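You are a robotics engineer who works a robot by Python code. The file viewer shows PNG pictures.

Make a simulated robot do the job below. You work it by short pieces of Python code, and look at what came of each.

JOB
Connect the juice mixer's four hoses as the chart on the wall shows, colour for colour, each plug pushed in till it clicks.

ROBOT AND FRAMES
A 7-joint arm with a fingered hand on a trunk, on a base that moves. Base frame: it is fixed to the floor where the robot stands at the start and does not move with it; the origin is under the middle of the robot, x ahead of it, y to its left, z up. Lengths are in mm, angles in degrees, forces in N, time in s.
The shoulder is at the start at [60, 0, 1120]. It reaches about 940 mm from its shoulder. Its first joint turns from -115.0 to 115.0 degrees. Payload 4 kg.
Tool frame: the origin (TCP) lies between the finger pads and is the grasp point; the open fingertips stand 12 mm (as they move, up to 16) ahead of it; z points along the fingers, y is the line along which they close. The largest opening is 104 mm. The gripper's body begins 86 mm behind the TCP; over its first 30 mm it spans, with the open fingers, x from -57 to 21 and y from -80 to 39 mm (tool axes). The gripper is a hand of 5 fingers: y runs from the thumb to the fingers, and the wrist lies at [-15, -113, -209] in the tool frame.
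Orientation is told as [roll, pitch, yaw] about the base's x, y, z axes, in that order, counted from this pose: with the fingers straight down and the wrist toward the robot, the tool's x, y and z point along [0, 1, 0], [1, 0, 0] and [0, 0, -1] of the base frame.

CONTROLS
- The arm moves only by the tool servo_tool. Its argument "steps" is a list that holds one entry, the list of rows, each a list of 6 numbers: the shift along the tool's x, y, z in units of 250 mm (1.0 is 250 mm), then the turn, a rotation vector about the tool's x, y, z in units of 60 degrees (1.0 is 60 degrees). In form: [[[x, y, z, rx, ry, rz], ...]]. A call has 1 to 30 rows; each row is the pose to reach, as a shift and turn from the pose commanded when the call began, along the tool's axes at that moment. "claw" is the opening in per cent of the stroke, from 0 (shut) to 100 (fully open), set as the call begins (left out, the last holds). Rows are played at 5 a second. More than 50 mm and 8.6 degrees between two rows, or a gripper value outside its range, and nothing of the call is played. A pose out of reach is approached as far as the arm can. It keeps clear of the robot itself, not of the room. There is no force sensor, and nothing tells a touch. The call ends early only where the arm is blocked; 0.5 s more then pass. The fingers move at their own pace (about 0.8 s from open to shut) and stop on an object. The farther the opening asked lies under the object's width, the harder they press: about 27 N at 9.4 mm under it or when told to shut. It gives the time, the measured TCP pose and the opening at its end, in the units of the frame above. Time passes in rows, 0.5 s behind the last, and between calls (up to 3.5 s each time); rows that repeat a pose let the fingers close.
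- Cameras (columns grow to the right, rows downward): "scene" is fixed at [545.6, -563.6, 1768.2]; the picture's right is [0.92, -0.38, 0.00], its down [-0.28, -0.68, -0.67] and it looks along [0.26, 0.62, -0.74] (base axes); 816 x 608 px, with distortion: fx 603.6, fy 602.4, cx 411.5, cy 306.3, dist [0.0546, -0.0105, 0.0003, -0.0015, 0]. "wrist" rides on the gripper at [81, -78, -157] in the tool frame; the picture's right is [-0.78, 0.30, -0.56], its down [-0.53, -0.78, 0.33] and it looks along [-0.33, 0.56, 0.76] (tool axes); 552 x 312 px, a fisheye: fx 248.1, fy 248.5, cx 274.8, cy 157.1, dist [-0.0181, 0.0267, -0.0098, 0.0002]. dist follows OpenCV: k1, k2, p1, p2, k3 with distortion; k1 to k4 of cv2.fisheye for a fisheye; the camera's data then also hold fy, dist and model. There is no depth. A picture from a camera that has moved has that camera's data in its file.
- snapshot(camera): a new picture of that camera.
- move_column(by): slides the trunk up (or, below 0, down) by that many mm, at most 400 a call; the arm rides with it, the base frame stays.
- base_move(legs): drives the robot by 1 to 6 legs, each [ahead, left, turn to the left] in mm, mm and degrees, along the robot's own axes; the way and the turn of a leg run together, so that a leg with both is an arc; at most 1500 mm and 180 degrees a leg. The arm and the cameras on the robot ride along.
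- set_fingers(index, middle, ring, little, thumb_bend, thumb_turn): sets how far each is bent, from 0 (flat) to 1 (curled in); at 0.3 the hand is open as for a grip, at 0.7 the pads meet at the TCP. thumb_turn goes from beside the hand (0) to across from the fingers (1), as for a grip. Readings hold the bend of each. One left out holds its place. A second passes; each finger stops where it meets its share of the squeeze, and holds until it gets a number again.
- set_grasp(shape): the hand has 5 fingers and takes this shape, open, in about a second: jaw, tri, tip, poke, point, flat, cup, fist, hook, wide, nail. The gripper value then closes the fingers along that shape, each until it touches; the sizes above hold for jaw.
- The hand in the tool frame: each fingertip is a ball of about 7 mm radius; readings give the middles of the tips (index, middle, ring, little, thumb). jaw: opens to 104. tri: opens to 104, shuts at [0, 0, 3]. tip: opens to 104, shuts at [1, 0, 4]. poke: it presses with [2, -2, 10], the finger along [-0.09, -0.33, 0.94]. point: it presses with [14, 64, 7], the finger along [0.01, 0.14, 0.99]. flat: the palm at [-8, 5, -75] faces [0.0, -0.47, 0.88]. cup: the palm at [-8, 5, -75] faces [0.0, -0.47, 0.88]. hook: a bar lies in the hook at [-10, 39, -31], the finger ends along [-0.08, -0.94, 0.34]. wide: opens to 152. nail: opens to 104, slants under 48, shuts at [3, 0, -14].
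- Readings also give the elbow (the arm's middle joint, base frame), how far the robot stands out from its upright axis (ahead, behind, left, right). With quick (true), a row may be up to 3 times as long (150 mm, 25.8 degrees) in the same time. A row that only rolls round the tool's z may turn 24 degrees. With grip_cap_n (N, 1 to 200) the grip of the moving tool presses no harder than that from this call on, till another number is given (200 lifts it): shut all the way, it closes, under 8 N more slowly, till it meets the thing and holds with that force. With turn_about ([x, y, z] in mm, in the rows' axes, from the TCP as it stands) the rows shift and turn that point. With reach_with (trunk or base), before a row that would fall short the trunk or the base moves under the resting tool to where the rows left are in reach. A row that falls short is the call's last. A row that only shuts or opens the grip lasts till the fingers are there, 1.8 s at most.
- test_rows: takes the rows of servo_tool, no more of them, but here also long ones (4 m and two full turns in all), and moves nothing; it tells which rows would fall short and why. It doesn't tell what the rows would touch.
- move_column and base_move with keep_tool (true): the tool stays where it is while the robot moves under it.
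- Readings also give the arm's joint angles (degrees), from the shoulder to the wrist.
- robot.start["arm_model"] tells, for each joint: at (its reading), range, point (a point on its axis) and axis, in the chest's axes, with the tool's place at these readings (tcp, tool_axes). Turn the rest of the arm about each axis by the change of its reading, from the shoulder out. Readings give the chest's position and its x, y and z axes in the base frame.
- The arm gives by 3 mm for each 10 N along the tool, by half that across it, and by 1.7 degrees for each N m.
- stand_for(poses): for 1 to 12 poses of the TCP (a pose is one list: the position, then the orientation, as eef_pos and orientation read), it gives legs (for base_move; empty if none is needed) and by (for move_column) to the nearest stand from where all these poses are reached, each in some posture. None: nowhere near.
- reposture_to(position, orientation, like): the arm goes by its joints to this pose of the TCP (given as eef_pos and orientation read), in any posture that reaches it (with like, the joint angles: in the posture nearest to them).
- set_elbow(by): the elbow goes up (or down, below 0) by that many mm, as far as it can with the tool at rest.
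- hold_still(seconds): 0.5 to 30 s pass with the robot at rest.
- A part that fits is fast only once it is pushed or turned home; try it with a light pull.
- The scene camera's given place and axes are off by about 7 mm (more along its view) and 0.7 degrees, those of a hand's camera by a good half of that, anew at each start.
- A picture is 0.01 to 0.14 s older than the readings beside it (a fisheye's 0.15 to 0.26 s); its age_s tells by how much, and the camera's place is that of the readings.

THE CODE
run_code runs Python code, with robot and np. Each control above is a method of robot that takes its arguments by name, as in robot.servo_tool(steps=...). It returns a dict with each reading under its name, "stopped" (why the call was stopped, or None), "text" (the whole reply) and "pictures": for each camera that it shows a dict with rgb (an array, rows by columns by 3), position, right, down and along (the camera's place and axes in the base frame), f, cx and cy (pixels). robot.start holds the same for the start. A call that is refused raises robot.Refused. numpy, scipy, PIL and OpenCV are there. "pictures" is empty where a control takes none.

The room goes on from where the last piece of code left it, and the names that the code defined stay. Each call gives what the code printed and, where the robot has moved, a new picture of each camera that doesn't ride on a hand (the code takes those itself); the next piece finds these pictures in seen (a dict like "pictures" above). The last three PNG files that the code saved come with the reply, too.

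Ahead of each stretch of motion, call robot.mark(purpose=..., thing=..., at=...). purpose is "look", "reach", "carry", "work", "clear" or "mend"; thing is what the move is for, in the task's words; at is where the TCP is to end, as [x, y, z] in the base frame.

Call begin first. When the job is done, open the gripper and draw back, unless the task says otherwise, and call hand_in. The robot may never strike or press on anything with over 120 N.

Request:
begin()

```text
The code runs in /workdir/runs/start0.
time: 0.0
eef_pos: [417.6, -292.9, 1124.0]
orientation: [0.0, 0.1, 0.0]
gripper_width: 103.6
shape: jaw
bend: [0.3, 0.3, 0.3, 0.3, 0.3, 0.97]
fingertips: [[5.8, 58.5, 3.1], [-11.5, 58.8, 4.2], [-27.4, 58.8, -0.5], [-43.3, 57.1, -19.5], [0.7, -59.2, 1.9]]
joint angles: [38.1, 11.4, -15.5, 100.8, 42.0, 51.6, -74.7]
elbow: [115.0, -43.4, 1463.3]
trunk travel left (down, up): [-700.0, 290.0]
robot x, y, heading: [-0.6, 0.3, 0.2]
stands out: [493.0, 276.0, 276.0, 361.0]
chest position: [0.6, -0.9, 1120.3]
chest axes: [[1.0, 0.0, -0.0008], [0.0, 1.0, 0.0001], [0.0008, -0.0001, 1.0]]
at 0 s; pictures: scene
```

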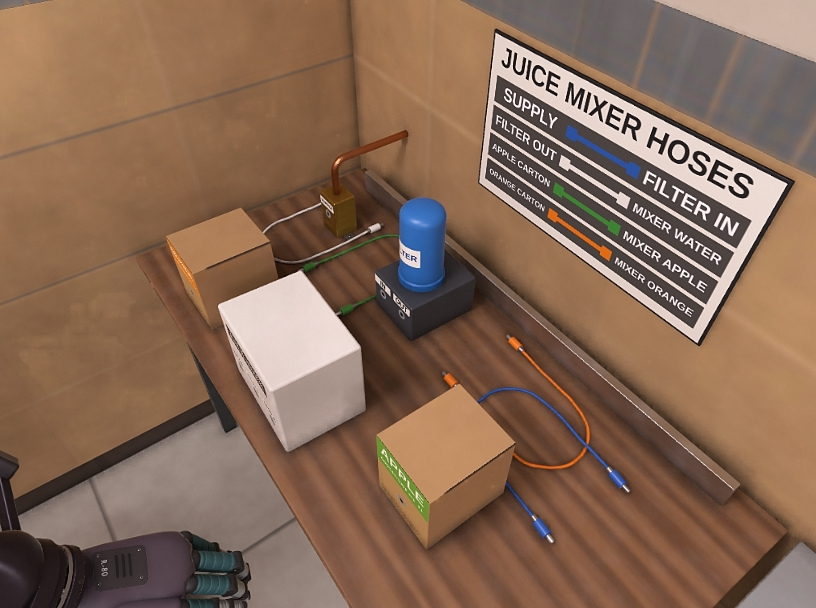

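```python
import json, os
from PIL import Image
for k,v in robot.start.items():
    if k!='pictures': print(k, v)
for c,p in robot.start['pictures'].items():
    print(c,{k:(v if k!='rgb' else v.shape) for k,v in p.items()})
r=robot.snapshot(camera='wrist')
print(r['text'])
for c,p in r['pictures'].items():
    print(c,{k:(v if k!='rgb' else v.shape) for k,v in p.items()})
Image.fromarray(r['pictures']['wrist']['rgb']).resize((1104,624),Image.LANCZOS).save('w0.png')
S0=robot.start['pictures']['scene']
Image.fromarray(S0['rgb']).resize((1632,1216),Image.LANCZOS).save('s0.png')
print(os.listdir('.'))
```

```text
stopped None
text time: 0.0
eef_pos: [417.6, -292.9, 1124.0]
orientation: [0.0, 0.1, 0.0]
gripper_width: 103.6
shape: jaw
bend: [0.3, 0.3, 0.3, 0.3, 0.3, 0.97]
fingertips: [[5.8, 58.5, 3.1], [-11.5, 58.8, 4.2], [-27.4, 58.8, -0.5], [-43.3, 57.1, -19.5], [0.7, -59.2, 1.9]]
joint angles: [38.1, 11.4, -15.5, 100.8, 42.0, 51.6, -74.7]
elbow: [115.0, -43.4, 1463.3]
trunk travel left (down, up): [-700.0, 290.0]
robot x, y, heading: [-0.6, 0.3, 0.2]
stands out: [493.0, 276.0, 276.0, 361.0]
chest position: [0.6, -0.9, 1120.3]
chest axes: [[1.0, 0.0, -0.0008], [0.0, 1.0, 0.0001], [0.0008, -0.0001, 1.0]]
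time 0.0
eef_pos [417.6, -292.9, 1124.0]
orientation [0.0, 0.1, 0.0]
gripper_width 103.6
shape jaw
bend [0.3, 0.3, 0.3, 0.3, 0.3, 0.97]
fingertips [[5.8, 58.5, 3.1], [-11.5, 58.8, 4.2], [-27.4, 58.8, -0.5], [-43.3, 57.1, -19.5], [0.7, -59.2, 1.9]]
joint angles [38.1, 11.4, -15.5, 100.8, 42.0, 51.6, -74.7]
elbow [115.0, -43.4, 1463.3]
trunk travel left (down, up) [-700.0, 290.0]
robot x, y, heading [-0.6, 0.3, 0.2]
stands out [493.0, 276.0, 276.0, 361.0]
chest position [0.6, -0.9, 1120.3]
chest axes [[1.0, 0.0, -0.0008], [0.0, 1.0, 0.0001], [0.0008, -0.0001, 1.0]]
arm_model {'at': [38.08, 11.4, -15.54, 100.83, 41.95, 51.63, -74.7], 'range': [[-112.0, 112.0], [-18.0, 155.0], [-147.0, 147.0], [2.0, 152.0], [-164.0, 164.0], [-115.0, 115.0], [-172.0, 172.0]], 'point': [[59.2, 0.1, -99.8], [59.1, 0.2, 0.2], [75.4, -12.6, 103.1], [113.3, -42.4, 343.3], [173.7, -127.2, 301.8], [301.9, -307.2, 213.6], [344.1, -307.2, 157.7]], 'axis': [[0.0008, -0.0001, -1.0], [0.6168, 0.7871, 0.0004], [0.1548, -0.1217, 0.9804], [0.801, 0.5963, -0.0524], [0.5389, -0.7565, -0.3706], [0.77, 0.2639, 0.581], [0.6024, -0.0004, -0.7982]], 'slides': [False, False, False, False, False, False, False], 'tcp': [415.5, -292.3, 4.5], 'tool_axes': [[0.0002, 1.0, -0.0004], [1.0, -0.0002, 0.0007], [0.0007, -0.0004, -1.0]]}
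scene {'position': array([ 545.6, -563.6, 1768.2]), 'right': array([ 0.9237, -0.3831,  0.    ]), 'down': array([-0.2828, -0.682 , -0.6745]), 'along': array([ 0.2584,  0.623 , -0.7383]), 'f': 603.6, 'cx': 411.5, 'cy': 306.3, 'fy': 602.4, 'dist': array([ 0.0546, -0.0105,  0.0003, -0.0015,  0.    ]), 'model': 'radial', 'age_s': 0.021, 'rgb': (608, 816, 3)}
wrist {'position': array([ 339.1, -210.7, 1280.6]), 'right': array([ 0.2975, -0.7765,  0.5554]), 'down': array([-0.7775, -0.5347, -0.3311]), 'along': array([ 0.554 , -0.3333, -0.7629]), 'f': 248.1, 'cx': 274.8, 'cy': 157.1, 'fy': 248.5, 'dist': array([-0.0181,  0.0267, -0.0098,  0.0002]), 'model': 'fisheye', 'age_s': 0.222, 'rgb': (312, 552, 3)}
taken
wrist {'position': array([ 339.1, -210.7, 1280.6]), 'right': array([ 0.2975, -0.7765,  0.5554]), 'down': array([-0.7775, -0.5347, -0.3311]), 'along': array([ 0.554 , -0.3333, -0.7629]), 'f': 248.1, 'cx': 274.8, 'cy': 157.1, 'fy': 248.5, 'dist': array([-0.0181,  0.0267, -0.0098,  0.0002]), 'model': 'fisheye', 'age_s': 0.222, 'rgb': (312, 552, 3)}
['now.json', '.link', 's0.png', '.new', '.mark', '.shown', 'printed.txt', 'w0.png', 'pics']
at 0 s; pictures: w0.png, s0.png
```

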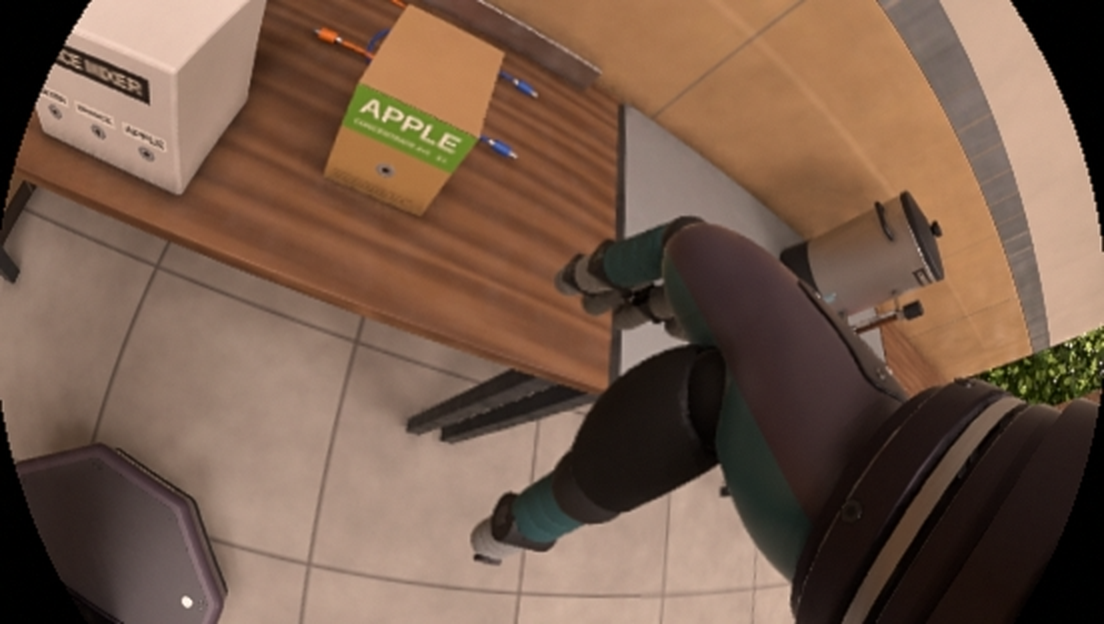

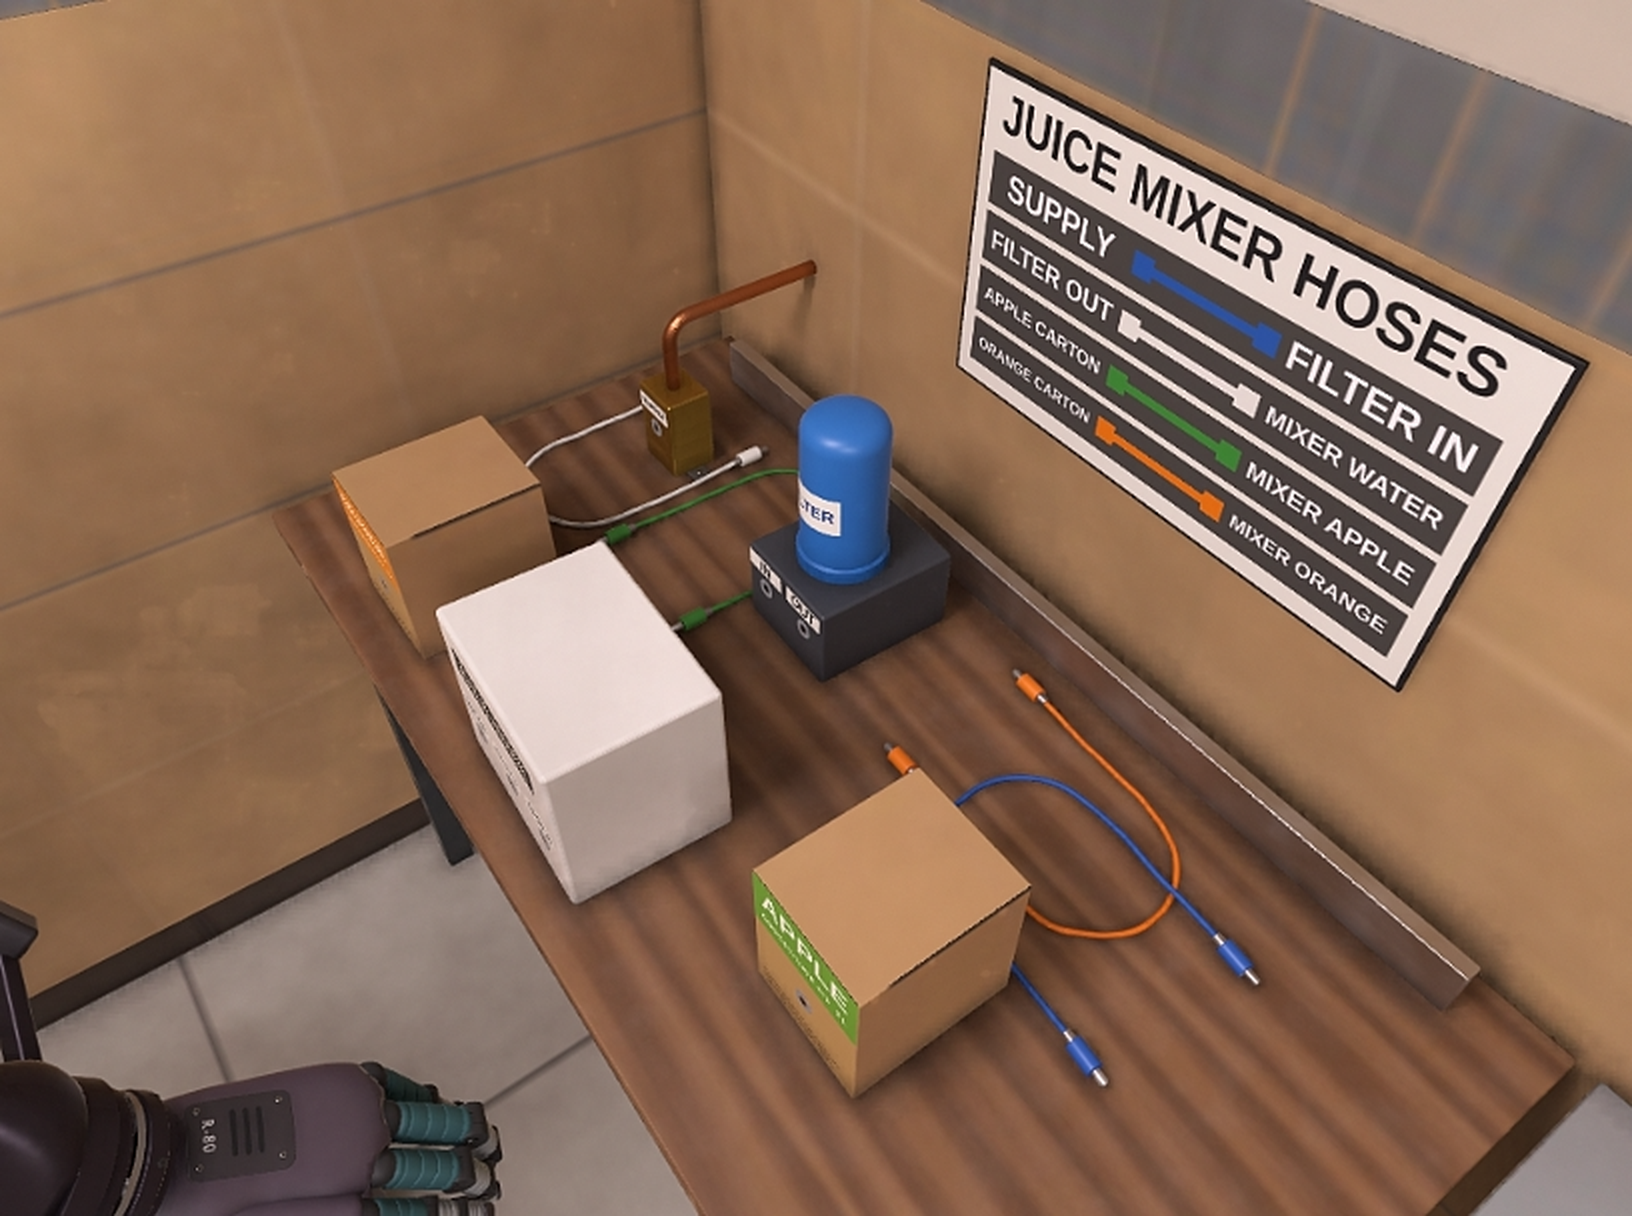

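```python
import cv2, pickle
from scipy.spatial.transform import Rotation as Rot
from scipy.optimize import least_squares
from PIL import ImageDraw
np.set_printoptions(precision=2,suppress=True,linewidth=160)
W0=r['pictures']['wrist']
def K(p): return np.array([[p['f'],0,p['cx']],[0,p['fy'],p['cy']],[0,0,1.]])
def CR(p):
    M=np.array([p['right'],p['down'],p['along']],float).T
    u,s,vt=np.linalg.svd(M); return u@vt
def ray(p,uv):
    a=np.array(uv,float).reshape(-1,1,2)
    if p['model']=='fisheye':
        x=(a[:,0,0]-p['cx'])/p['f']; y=(a[:,0,1]-p['cy'])/p['fy']
        td=np.hypot(x,y); t=td.copy(); k=p['dist']
        for i in range(20):
            f=t*(1+k[0]*t**2+k[1]*t**4+k[2]*t**6+k[3]*t**8)-td
            df=1+3*k[0]*t**2+5*k[1]*t**4+7*k[2]*t**6+9*k[3]*t**8
            t-=f/df
        s=np.sin(t)/np.maximum(td,1e-9)
        d=np.stack([x*s,y*s,np.cos(t)],1)
    else:
        n=cv2.undistortPoints(a,K(p),np.array(p['dist'],float))[:,0]
        d=np.c_[n,np.ones(len(n))]
    d=d@CR(p).T; d/=np.linalg.norm(d,axis=1)[:,None]
    return d[0] if np.ndim(uv)==1 else d
def proj(p,X):
    X=np.array(X,float); c=(X.reshape(-1,3)-p['position'])@CR(p)
    if p['model']=='fisheye':
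        rr=np.hypot(c[:,0],c[:,1]); t=np.arctan2(rr,c[:,2]); k=p['dist']
        td=t*(1+k[0]*t**2+k[1]*t**4+k[2]*t**6+k[3]*t**8)
        s=td/np.maximum(rr,1e-9)
        uv=np.stack([p['cx']+p['f']*c[:,0]*s,p['cy']+p['fy']*c[:,1]*s],1)
    else:
        uv=cv2.projectPoints(c,np.zeros(3),np.zeros(3),K(p),np.array(p['dist'],float))[0][:,0]
    return uv[0] if X.ndim==1 else uv
def onz(p,uv,z):
    d=ray(p,uv); o=np.array(p['position'],float)
    return o+d*((z-o[2])/d[...,2])[...,None] if np.ndim(uv)>1 else o+d*(z-o[2])/d[2]
def onplane(p,uv,P,n):
    d=ray(p,uv); o=np.array(p['position'],float); n=np.array(n,float)
    return o+d*((np.array(P)-o)@n)/(d@n)
def tri(obs):
    A=np.zeros((3,3)); b=np.zeros(3); L=[]
    for p,uv in obs:
        d=ray(p,uv); M=np.eye(3)-np.outer(d,d); A+=M; b+=M@p['position']; L.append((M,p['position']))
    X=np.linalg.solve(A,b)
    return X,np.array([np.linalg.norm(M@(X-o)) for M,o in L])
def crop(p,box,s,name,grid=10,pts=None,gamma=1.0):
    rgb=p['rgb'] if isinstance(p,dict) else p
    x0,y0,x1,y1=[int(v) for v in box]
    if gamma!=1: rgb=(255*(rgb/255.)**gamma).astype(np.uint8)
    im=Image.fromarray(rgb).crop((x0,y0,x1,y1)).resize(((x1-x0)*s,(y1-y0)*s),Image.BICUBIC)
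    d=ImageDraw.Draw(im)
    if grid:
        for x in range((x0//grid+1)*grid,x1,grid):
            X=(x-x0+.5)*s; d.line([(X,0),(X,7)],fill=(255,255,0)); d.text((X+2,8),str(x),fill=(255,255,0))
            for y in range((y0//grid+1)*grid,y1,grid):
                Y=(y-y0+.5)*s; d.point([(X,Y),(X+1,Y),(X-1,Y),(X,Y+1),(X,Y-1)],fill=(0,255,255))
        for y in range((y0//grid+1)*grid,y1,grid):
            Y=(y-y0+.5)*s; d.line([(0,Y),(7,Y)],fill=(255,255,0)); d.text((9,Y-5),str(y),fill=(255,255,0))
    if pts is not None:
        for u,v in np.array(pts).reshape(-1,2):
            X=(u-x0+.5)*s;Y=(v-y0+.5)*s; d.ellipse([X-2,Y-2,X+2,Y+2],outline=(255,0,255))
    if name: im.save(name)
    return im
crop(S0,(150,150,490,360),4,'a.png',20)
crop(S0,(360,320,660,560),5,'b.png',20)
crop(W0,(0,0,300,140),5,'c.png',20)
```

```text
at 0 s; pictures: a.png, b.png, c.png
```

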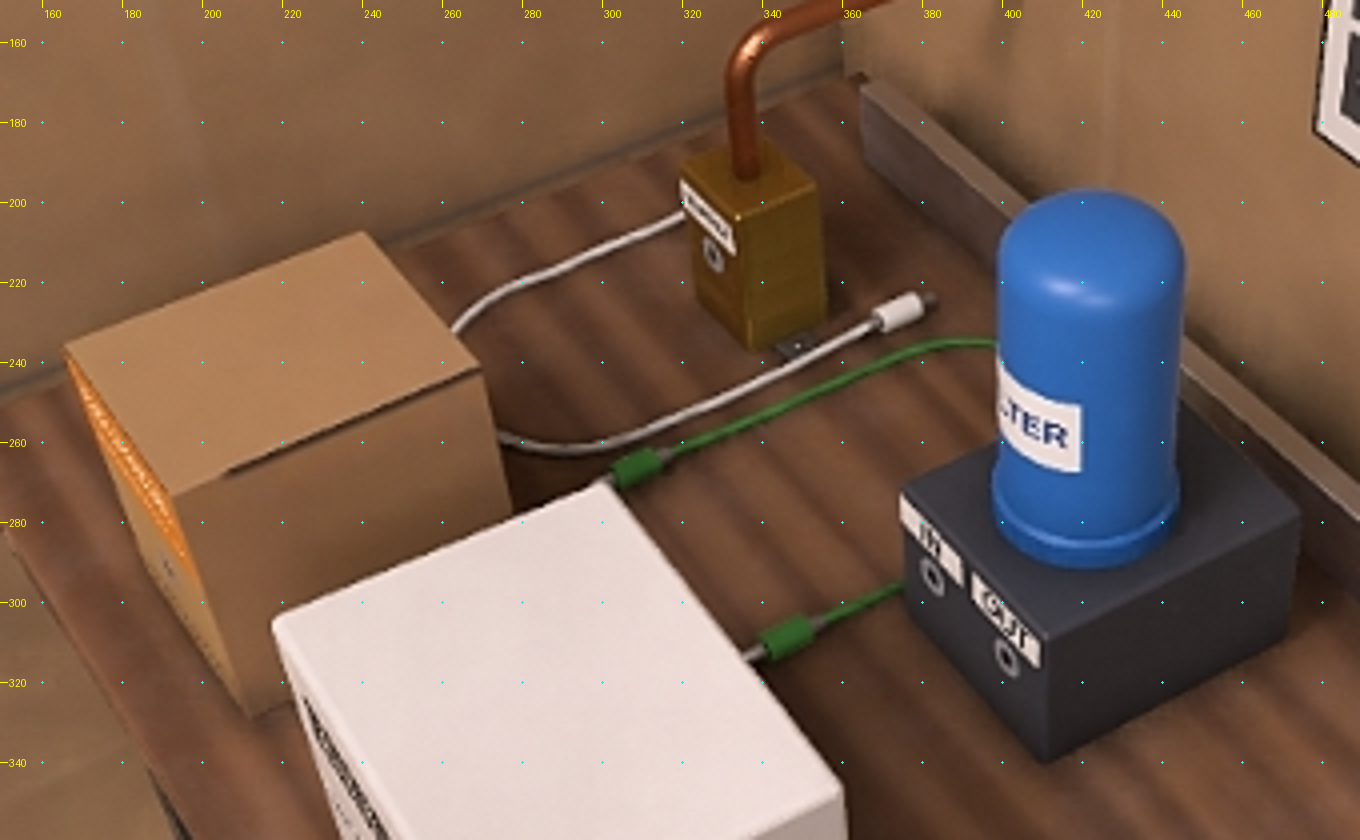

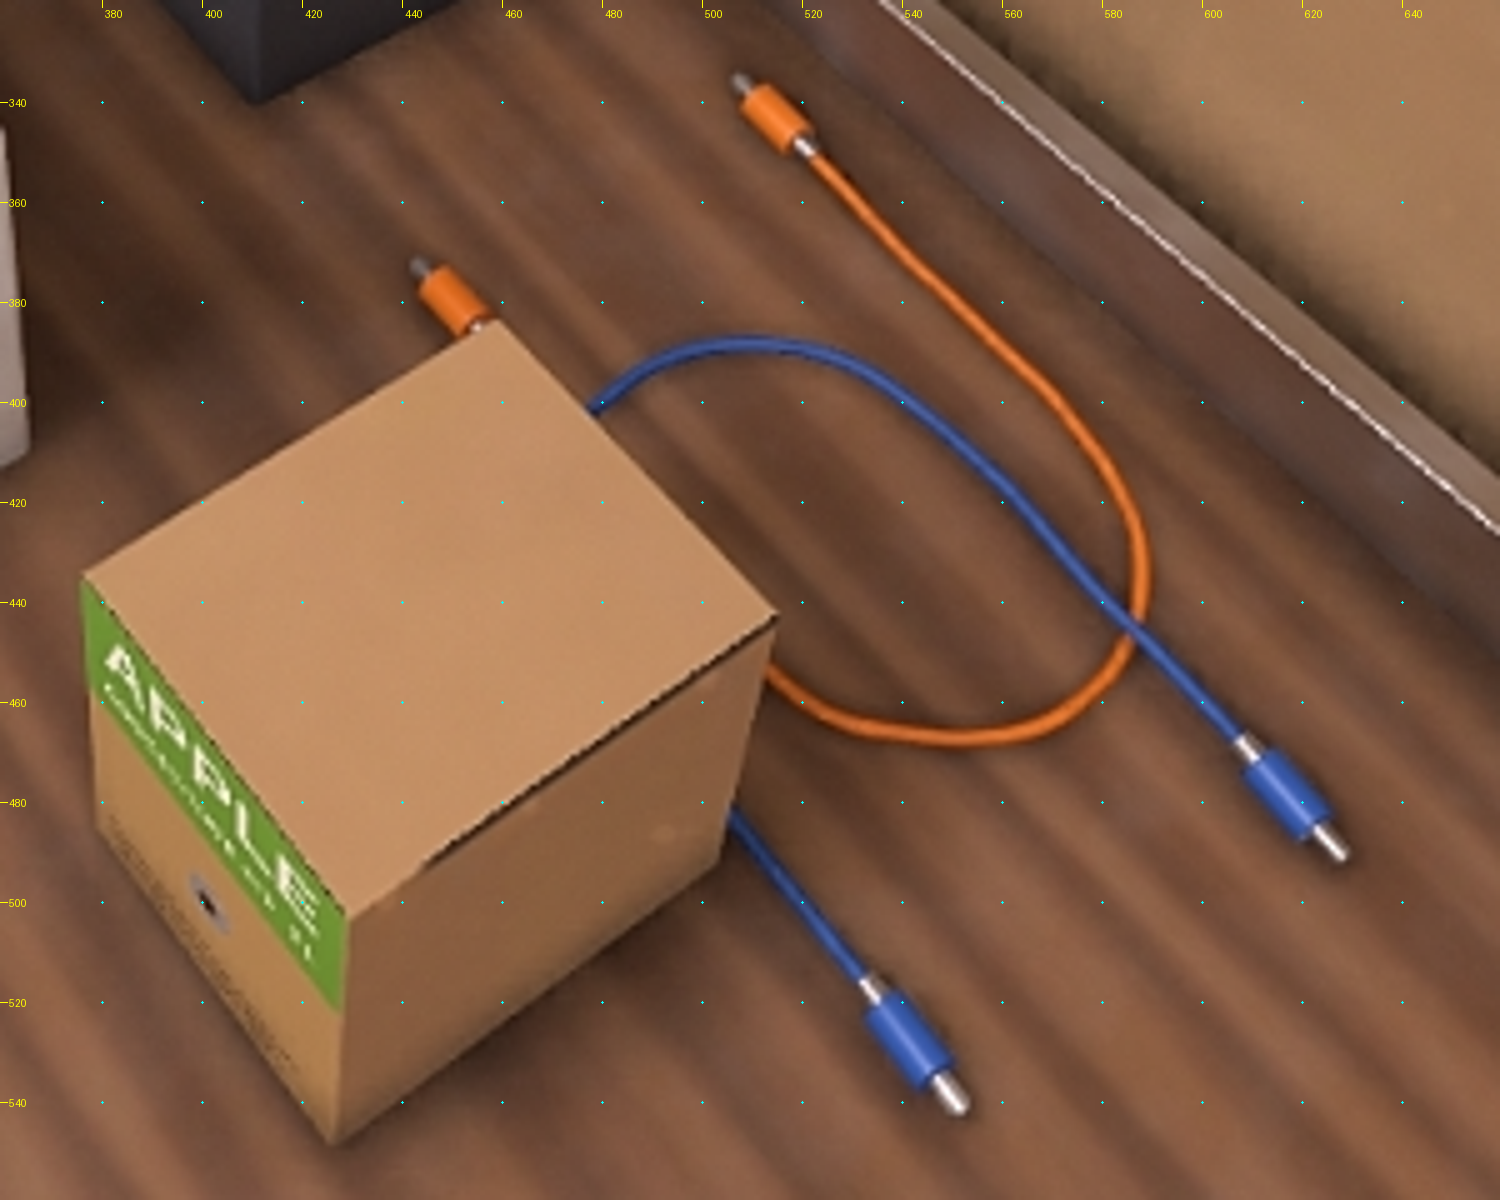

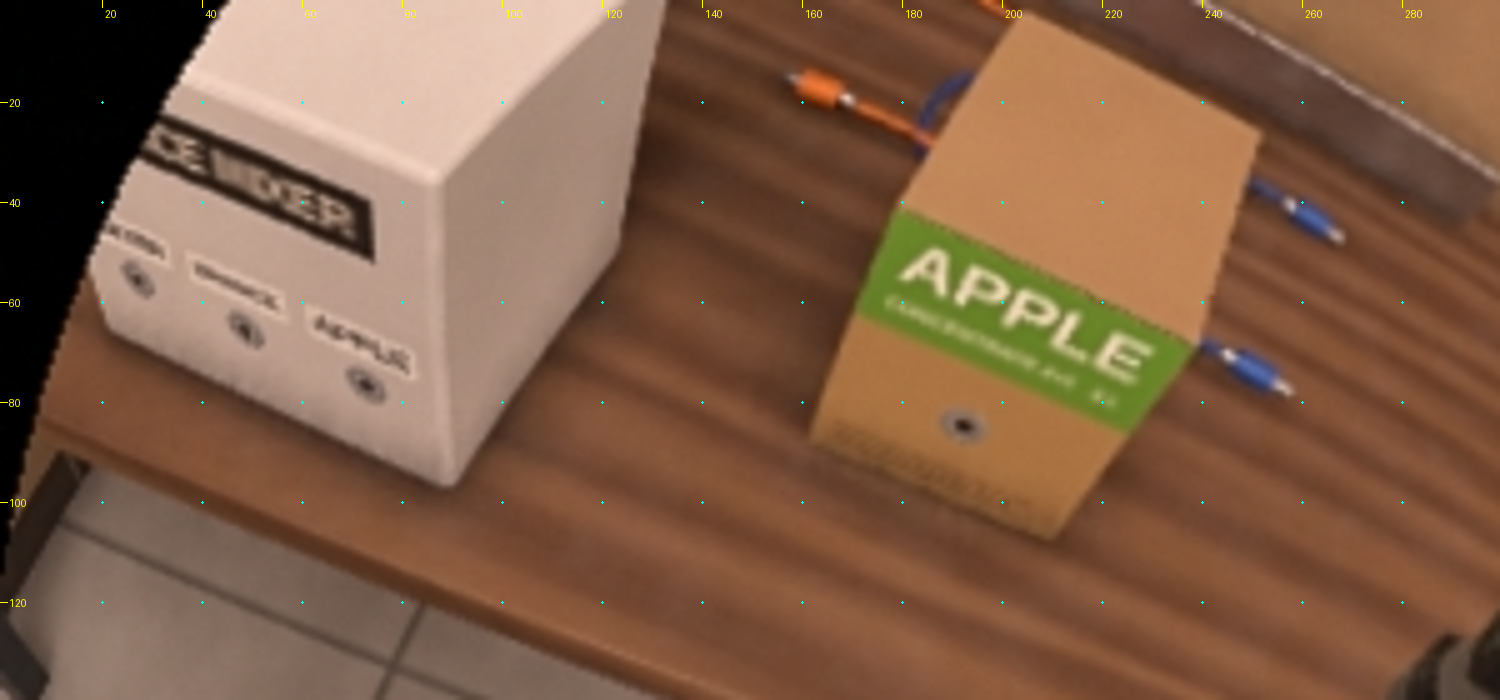

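```python
pairs={'apple_fr_bot':((426,548.5),(209.5,107.5)),'apple_fl_bot':((379,485),(161.5,87)),'apple_fl_top':((376,434),(179,41)),'apple_fr_top':((429,503),(239.5,68.5)),
'apple_br_top':((515,442.5),(252,26)),'apple_bl_top':((459,383.5),(204.5,2)),'apple_sock':((401,500),(192,84.5)),
'blue1':((541.5,527.5),(251,74)),'blue2':((617,478.5),(262.5,43.5)),'or1':((450,379.5),(163,17.5)),'mix_fr_bot':((289,450.5),(89.5,97.5)),'mix_fr_top':((272,390),(86.5,35.5)),'mix_br_bot':((365.5,409.5),(123.5,50))}
for k,(a,b) in pairs.items():
    print(k,*tri([(S0,a),(W0,b)]))
crop(S0,(200,260,380,470),6,'a.png',20)
```

```text
apple_fr_bot [ 714.3  -220.99  774.29] [5.56 5.56]
apple_fl_bot [679.66 -93.18 780.94] [4.46 4.46]
apple_fl_top [682.03 -90.17 939.67] [1.69 1.69]
apple_fr_top [ 714.96 -221.41  939.2 ] [4.02 4.02]
apple_br_top [ 877.63 -181.05  934.38] [3.94 3.94]
apple_bl_top [843.71 -51.09 936.14] [2.04 2.04]
apple_sock [ 696.77 -155.61  832.79] [4.39 4.39]
blue1 [ 903.71 -263.88  777.99] [5.14 5.14]
blue2 [1071.54 -237.46  777.12] [5.69 5.69]
or1 [887.45  61.55 779.69] [2.96 2.96]
mix_fr_bot [551.19  27.59 782.34] [0.96 0.96]
mix_fr_top [552.23  28.75 969.15] [0.26 0.26]
mix_br_bot [707.54  56.99 781.82] [1.46 1.46]
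at 0 s; pictures: a.png
```

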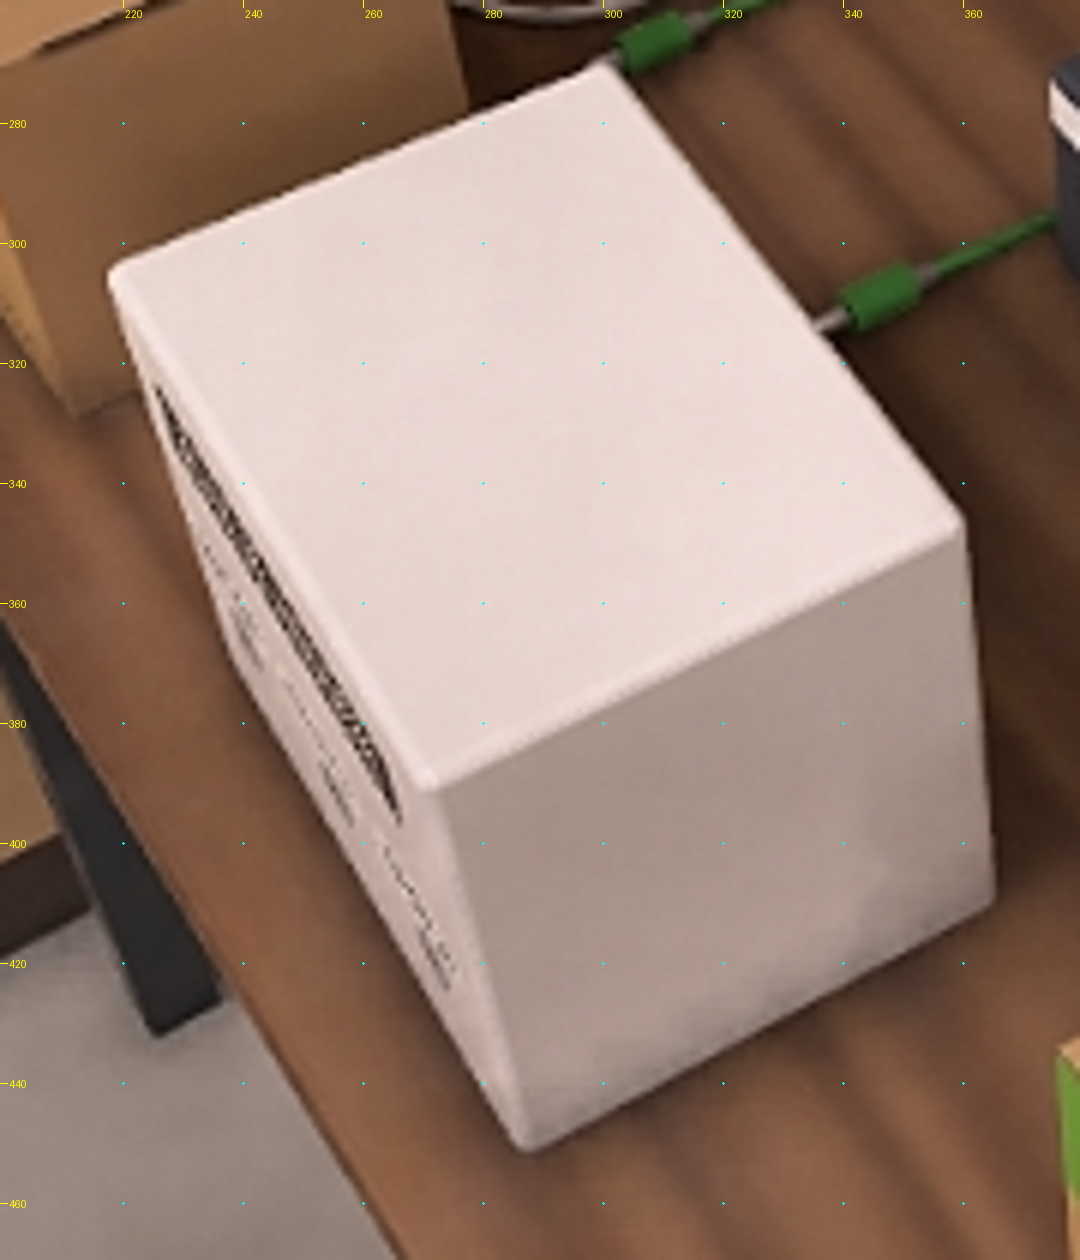

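```python
def topmap(p,z,xr=(400,1250),yr=(-550,900),s=1,name='a.png',grid=100):
    xs=np.arange(xr[1],xr[0],-1/s); ys=np.arange(yr[1],yr[0],-1/s)
    X,Y=np.meshgrid(xs,ys,indexing='ij')
    uv=proj(p,np.stack([X,Y,np.full_like(X,z)],-1).reshape(-1,3)).reshape(X.shape+(2,)).astype(np.float32)
    im=Image.fromarray(cv2.remap(p['rgb'],uv[...,0],uv[...,1],cv2.INTER_CUBIC)); d=ImageDraw.Draw(im)
    for x in range(int(xr[0]//grid+1)*grid,int(xr[1]),grid):
        d.text((2,(xr[1]-x)*s),str(x),fill=(255,255,0))
        for y in range(int(yr[0]//grid+1)*grid,int(yr[1]),grid):
            a,b=(yr[1]-y)*s,(xr[1]-x)*s; d.line([a-3,b,a+3,b],fill=(0,255,255)); d.line([a,b-3,a,b+3],fill=(0,255,255))
    for y in range(int(yr[0]//grid+1)*grid,int(yr[1]),grid): d.text(((yr[1]-y)*s,2),str(y),fill=(255,255,0))
    if name: im.save(name)
    return im
topmap(S0,778,xr=(300,1300),yr=(-600,1000))
ZT=775
for k,uv in {'tab_fl':(136,257),'tab_f':(350,606),'tab_br':(786,529),'tab_r':(718,606),'tab_bl':(365,169),'filt_fr':(411,340),'filt_br':(472,307),'filt_fl':(377,303),'sup_fr':(338,237),'sup_br':(356,229),'sup_fl':(324,222),'or_fr':(212,329),'or_fl':(188,294),'mix_fl':(237,368),'mix_fr':(289,450.5),'mix_br':(365.5,409.5)}.items():
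    print(k,onz(S0,uv,ZT))
def height(p,uvb,uvt,zb):
    B=onz(p,uvb,zb); zs=np.arange(zb,zb+400,.5); e=np.linalg.norm(proj(p,np.c_[np.tile(B[:2],(len(zs),1)),zs])-uvt,axis=1); return zs[e.argmin()],e.min()
print('filter base',height(S0,(411,340),(411,309),ZT),'supply',height(S0,(338,237),(334,204),ZT),'orange',height(S0,(212,329),(193,273),ZT),'mixer',height(S0,(289,451),(272,390),ZT),'apple',height(S0,(426,548.5),(429,503),ZT))
```

```text
tab_fl [349.61 672.28 775.  ]
tab_f [ 570.77 -260.15  775.  ]
tab_br [1270.96 -417.89  775.  ]
tab_r [1085.97 -469.62  775.  ]
tab_bl [973.07 806.99 775.  ]
filt_fr [855.1  185.36 775.  ]
filt_br [1016.81  220.97  775.  ]
filt_fl [825.7  313.37 775.  ]
sup_fr [814.08 560.41 775.  ]
sup_br [865.35 572.32 775.  ]
sup_fl [799.04 629.19 775.  ]
or_fr [473.72 377.15 775.  ]
or_fl [442.94 502.03 775.  ]
mix_fl [501.61 253.2  775.  ]
mix_fr [551.   30.9 775. ]
mix_br [708.35  59.56 775.  ]
filter base (np.float64(873.0), np.float64(0.04442538146589331)) supply (np.float64(877.5), np.float64(0.019979718309369374)) orange (np.float64(941.0), np.float64(2.1685325199673664)) mixer (np.float64(968.0), np.float64(0.9800235539170769)) apple (np.float64(943.0), np.float64(0.8922790998538855))
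at 0 s; pictures: a.png
```

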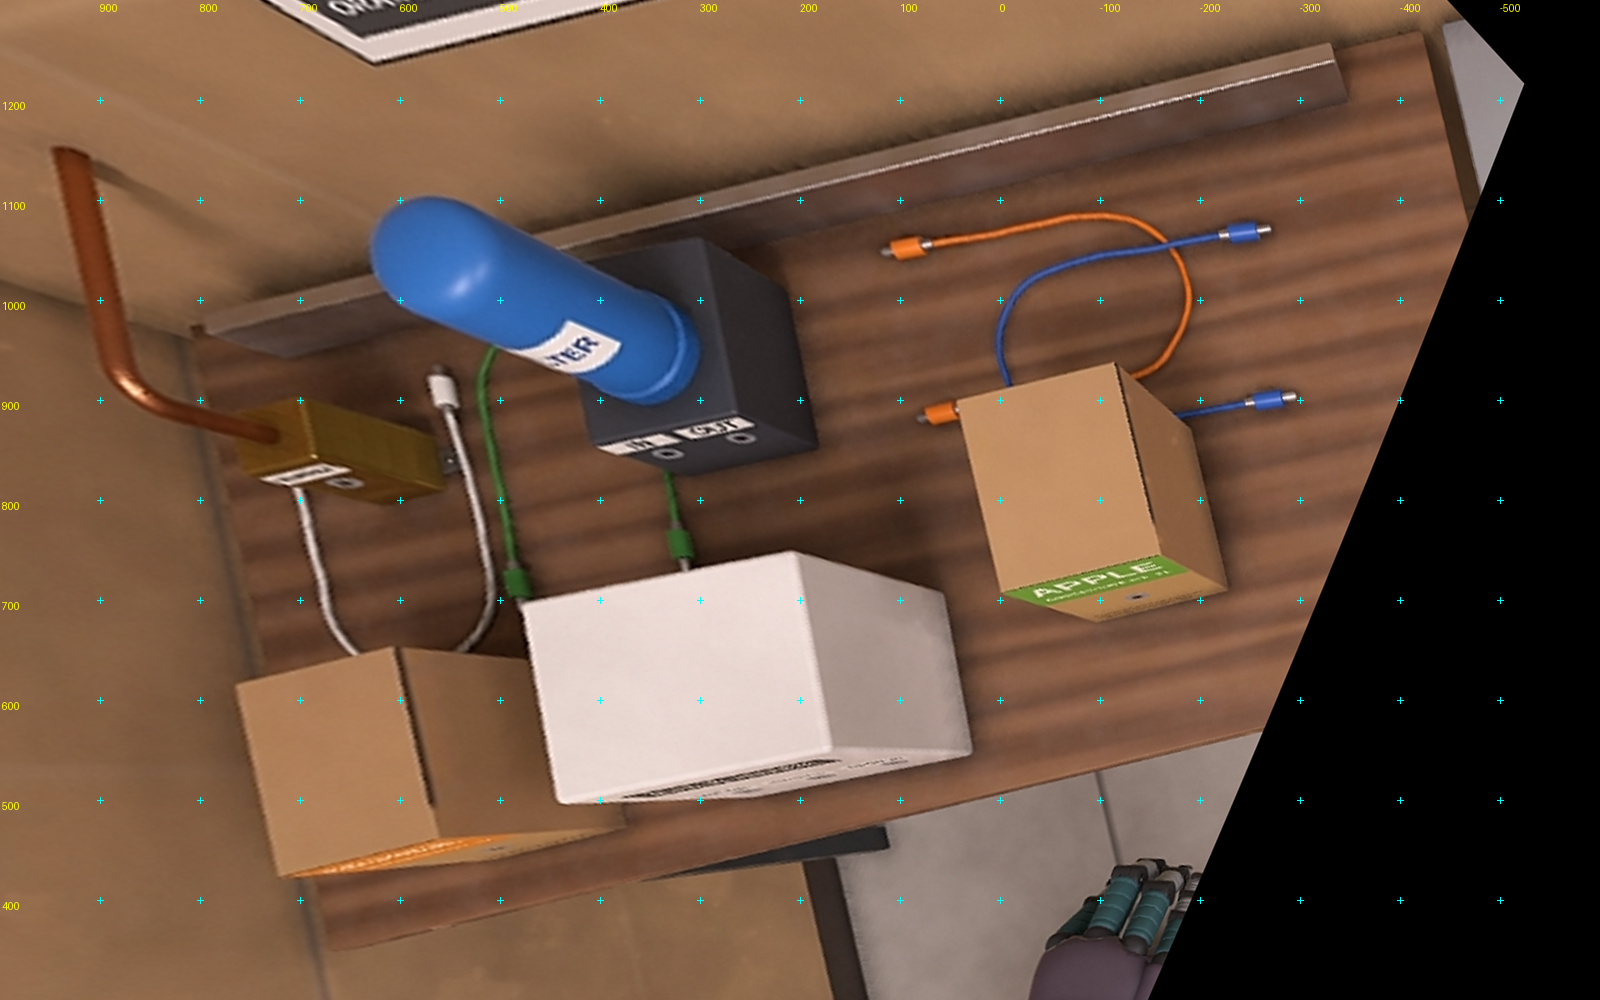

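```python
TA=np.radians(13.35); RT=Rot.from_euler('z',TA).as_matrix()
def B(p): return np.array(p,float)@RT.T
def T(p): return np.array(p,float)@RT
R0=np.array([[0,1,0],[1,0,0],[0,0,-1.]]).T
def o2R(o): return Rot.from_euler('xyz',o,degrees=True).as_matrix()@R0
def R2o(R): return Rot.from_matrix(R@R0.T).as_euler('xyz',degrees=True)
AM=robot.start['arm_model']; QA=np.array(AM['at']); QR=np.array(AM['range']); JP=np.array(AM['point']); JA=np.array(AM['axis']); JA/=np.linalg.norm(JA,axis=1)[:,None]
def rod(a,t):
    Kx=np.array([[0,-a[2],a[1]],[a[2],0,-a[0]],[-a[1],a[0],0]]); return np.eye(3)+np.sin(t)*Kx+(1-np.cos(t))*Kx@Kx
def fk(q):
    R=np.eye(3); t=np.zeros(3); P=[]
    for i in range(7):
        P.append(R@JP[i]+t)
        Ri=rod(JA[i],np.radians(q[i]-QA[i])); t=R@(JP[i]-Ri@JP[i])+t; R=R@Ri
    return R@np.array(AM['tcp'])+t, R@np.array(AM['tool_axes']).T, np.array(P)
print(fk(np.zeros(7)))
for k,uv in {'tab_fl':(136,257),'tab_f':(350,606),'tab_br':(786,529),'tab_r':(718,606),'tab_bl':(365,169),'filt_fr':(411,340),'filt_br':(472,307),'filt_fl':(377,303),'sup_fr':(338,237),'sup_br':(356,229),'sup_fl':(324,222),'or_fr':(212,329),'or_fl':(188,294),'mix_fl':(237,368),'mix_fr':(289,450.5),'mix_br':(365.5,409.5),'app_fr':(426,548.5),'app_fl':(379,485),'app_br':(503,491.5),'ledge':(724,504),'wall1':(255,208),'wall2':(140,250)}.items():
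    print(k,T(onz(S0,uv,ZT)))
for k,uv in {'B1':(541.5,527.5),'B2':(617,478.5),'O1':(450,379.5),'O2':(515,343),'G1':(346,309),'G2':(308.5,266.5),'W1':(374,227.5),'Wleg':(320,203)}.items():
    print(k,T(onz(S0,uv,ZT+9)))
U=RT[:,0];V=RT[:,1];Z=np.array([0,0,1.])
for k,uv,u in [('sup',(327.7,213),921),('in',(382.7,293.5),875),('out',(401,313.5),875),('app',(401,500),644),('or',(191.5,292),548)]:
    print(k,T(onplane(S0,uv,B([u,0,0]),U)))
for k,uv,u in [('mw',(27,55.5),543),('mo',(48.5,65.5),543),('ma',(72.5,76.5),543)]:
    print(k,T(onplane(W0,uv,B([u,0,0]),U)))
for uv in [(335,192),(334,165),(345,155),(407,133)]: print('pipe',T(onplane(S0,uv,B([0,392,0]),V)))
for uv in [(422,197),(422,215),(421,275)]: print('cart',T(onplane(S0,uv,B([0,48,0]),V)))
```

```text
(array([ 93.53,  15.25, 935.53]), array([[ 0. , -0.8,  0.6],
       [ 1. ,  0. ,  0. ],
       [-0. ,  0.6,  0.8]]), array([[ 59.2 ,   0.1 , -99.8 ],
       [ 59.05,   0.17,   0.2 ],
       [ 59.01,   0.2 , 105.17],
       [ 58.77,   0.24, 350.16],
       [ 58.63,   0.24, 462.23],
       [ 58.42,   0.24, 700.17],
       [ 58.38,   0.27, 770.21]]))
tab_fl [495.39 573.39 775.  ]
tab_f [ 495.28 -384.91  775.  ]
tab_br [1140.13 -700.06  775.  ]
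tab_r [ 948.19 -707.68  775.  ]
tab_bl [1133.11  560.5   775.  ]
filt_fr [874.79 -17.09 775.  ]
filt_br [1040.36  -19.78  775.  ]
filt_fl [875.75 114.25 775.  ]
sup_fr [921.48 357.3  775.  ]
sup_br [974.12 357.04 775.  ]
sup_fl [922.73 427.69 775.  ]
or_fr [548.01 257.58 775.  ]
or_fl [546.89 386.19 775.  ]
mix_fl [546.52 130.54 775.  ]
mix_fr [543.24 -97.16 775.  ]
mix_br [ 702.96 -105.61  775.  ]
app_fr [ 639.69 -384.45  775.  ]
app_fl [ 638.39 -249.14  775.  ]
app_br [ 805.94 -384.84  775.  ]
ledge [1095.45 -617.25  775.  ]
wall1 [806.13 580.67 775.  ]
wall2 [511.46 592.26 775.  ]
B1 [ 811.94 -470.67  784.  ]
B2 [ 979.33 -484.46  784.  ]
O1 [ 874.   -150.52  784.  ]
O2 [1041.95 -156.89  784.  ]
G1 [806.32 132.   784.  ]
G2 [806.24 298.31 784.  ]
W1 [1008.55  326.27  784.  ]
Wleg [948.67 490.42 784.  ]
sup [921.   396.12 825.49]
in [875.    86.93 829.57]
out [875.    18.84 826.77]
app [ 644.   -308.72  813.46]
or [548.   335.44 823.78]
mw [543.    71.85 844.95]
mo [543.     6.66 841.08]
ma [543.   -59.36 837.4 ]
pipe [945.45 392.   880.6 ]
pipe [951.04 392.   954.64]
pipe [982.26 392.   969.42]
pipe [1158.64  392.    963.37]
cart [ 947.24   48.   1077.86]
cart [ 947.92   48.   1035.14]
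cart [947.85  48.   874.43]
at 0 s; pictures: none, as the robot has not moved
```

```python
LOG=[]
robot.mark(purpose='reach',thing='green hose plug',at=B([806,298,790]).tolist())
r=robot.set_grasp(shape='tri'); print(r['text']); last=r
w=robot.snapshot(camera='wrist')['pictures']['wrist']
Image.fromarray(w['rgb']).resize((1104,624),Image.LANCZOS).save('w0.png')
import inspect
print([a for a in dir(robot) if not a.startswith('_')])
```

```text
time: 0.9
eef_pos: [417.4, -292.7, 1123.5]
orientation: [0.0, 0.2, 0.0]
gripper_width: 102.1
shape: tri
bend: [0.31, 0.3, 0.92, 0.92, 0.3, 0.97]
fingertips: [[8.7, 58.5, 2.9], [-9.1, 59.7, 3.4], [-24.4, -8.0, -50.3], [-37.2, -8.4, -56.1], [0.7, -59.2, 1.9]]
joint angles: [38.1, 11.4, -15.5, 100.9, 41.9, 51.6, -74.7]
elbow: [115.0, -43.4, 1463.3]
trunk travel left (down, up): [-700.0, 290.0]
robot x, y, heading: [-0.6, 0.3, 0.2]
stands out: [493.0, 276.0, 276.0, 361.0]
chest position: [0.5, -0.9, 1120.3]
chest axes: [[1.0, 0.0, -0.0007], [0.0, 1.0, 0.0001], [0.0007, -0.0001, 1.0]]
['Refused', 'start']
at 1 s; pictures: scene, w0.png
```

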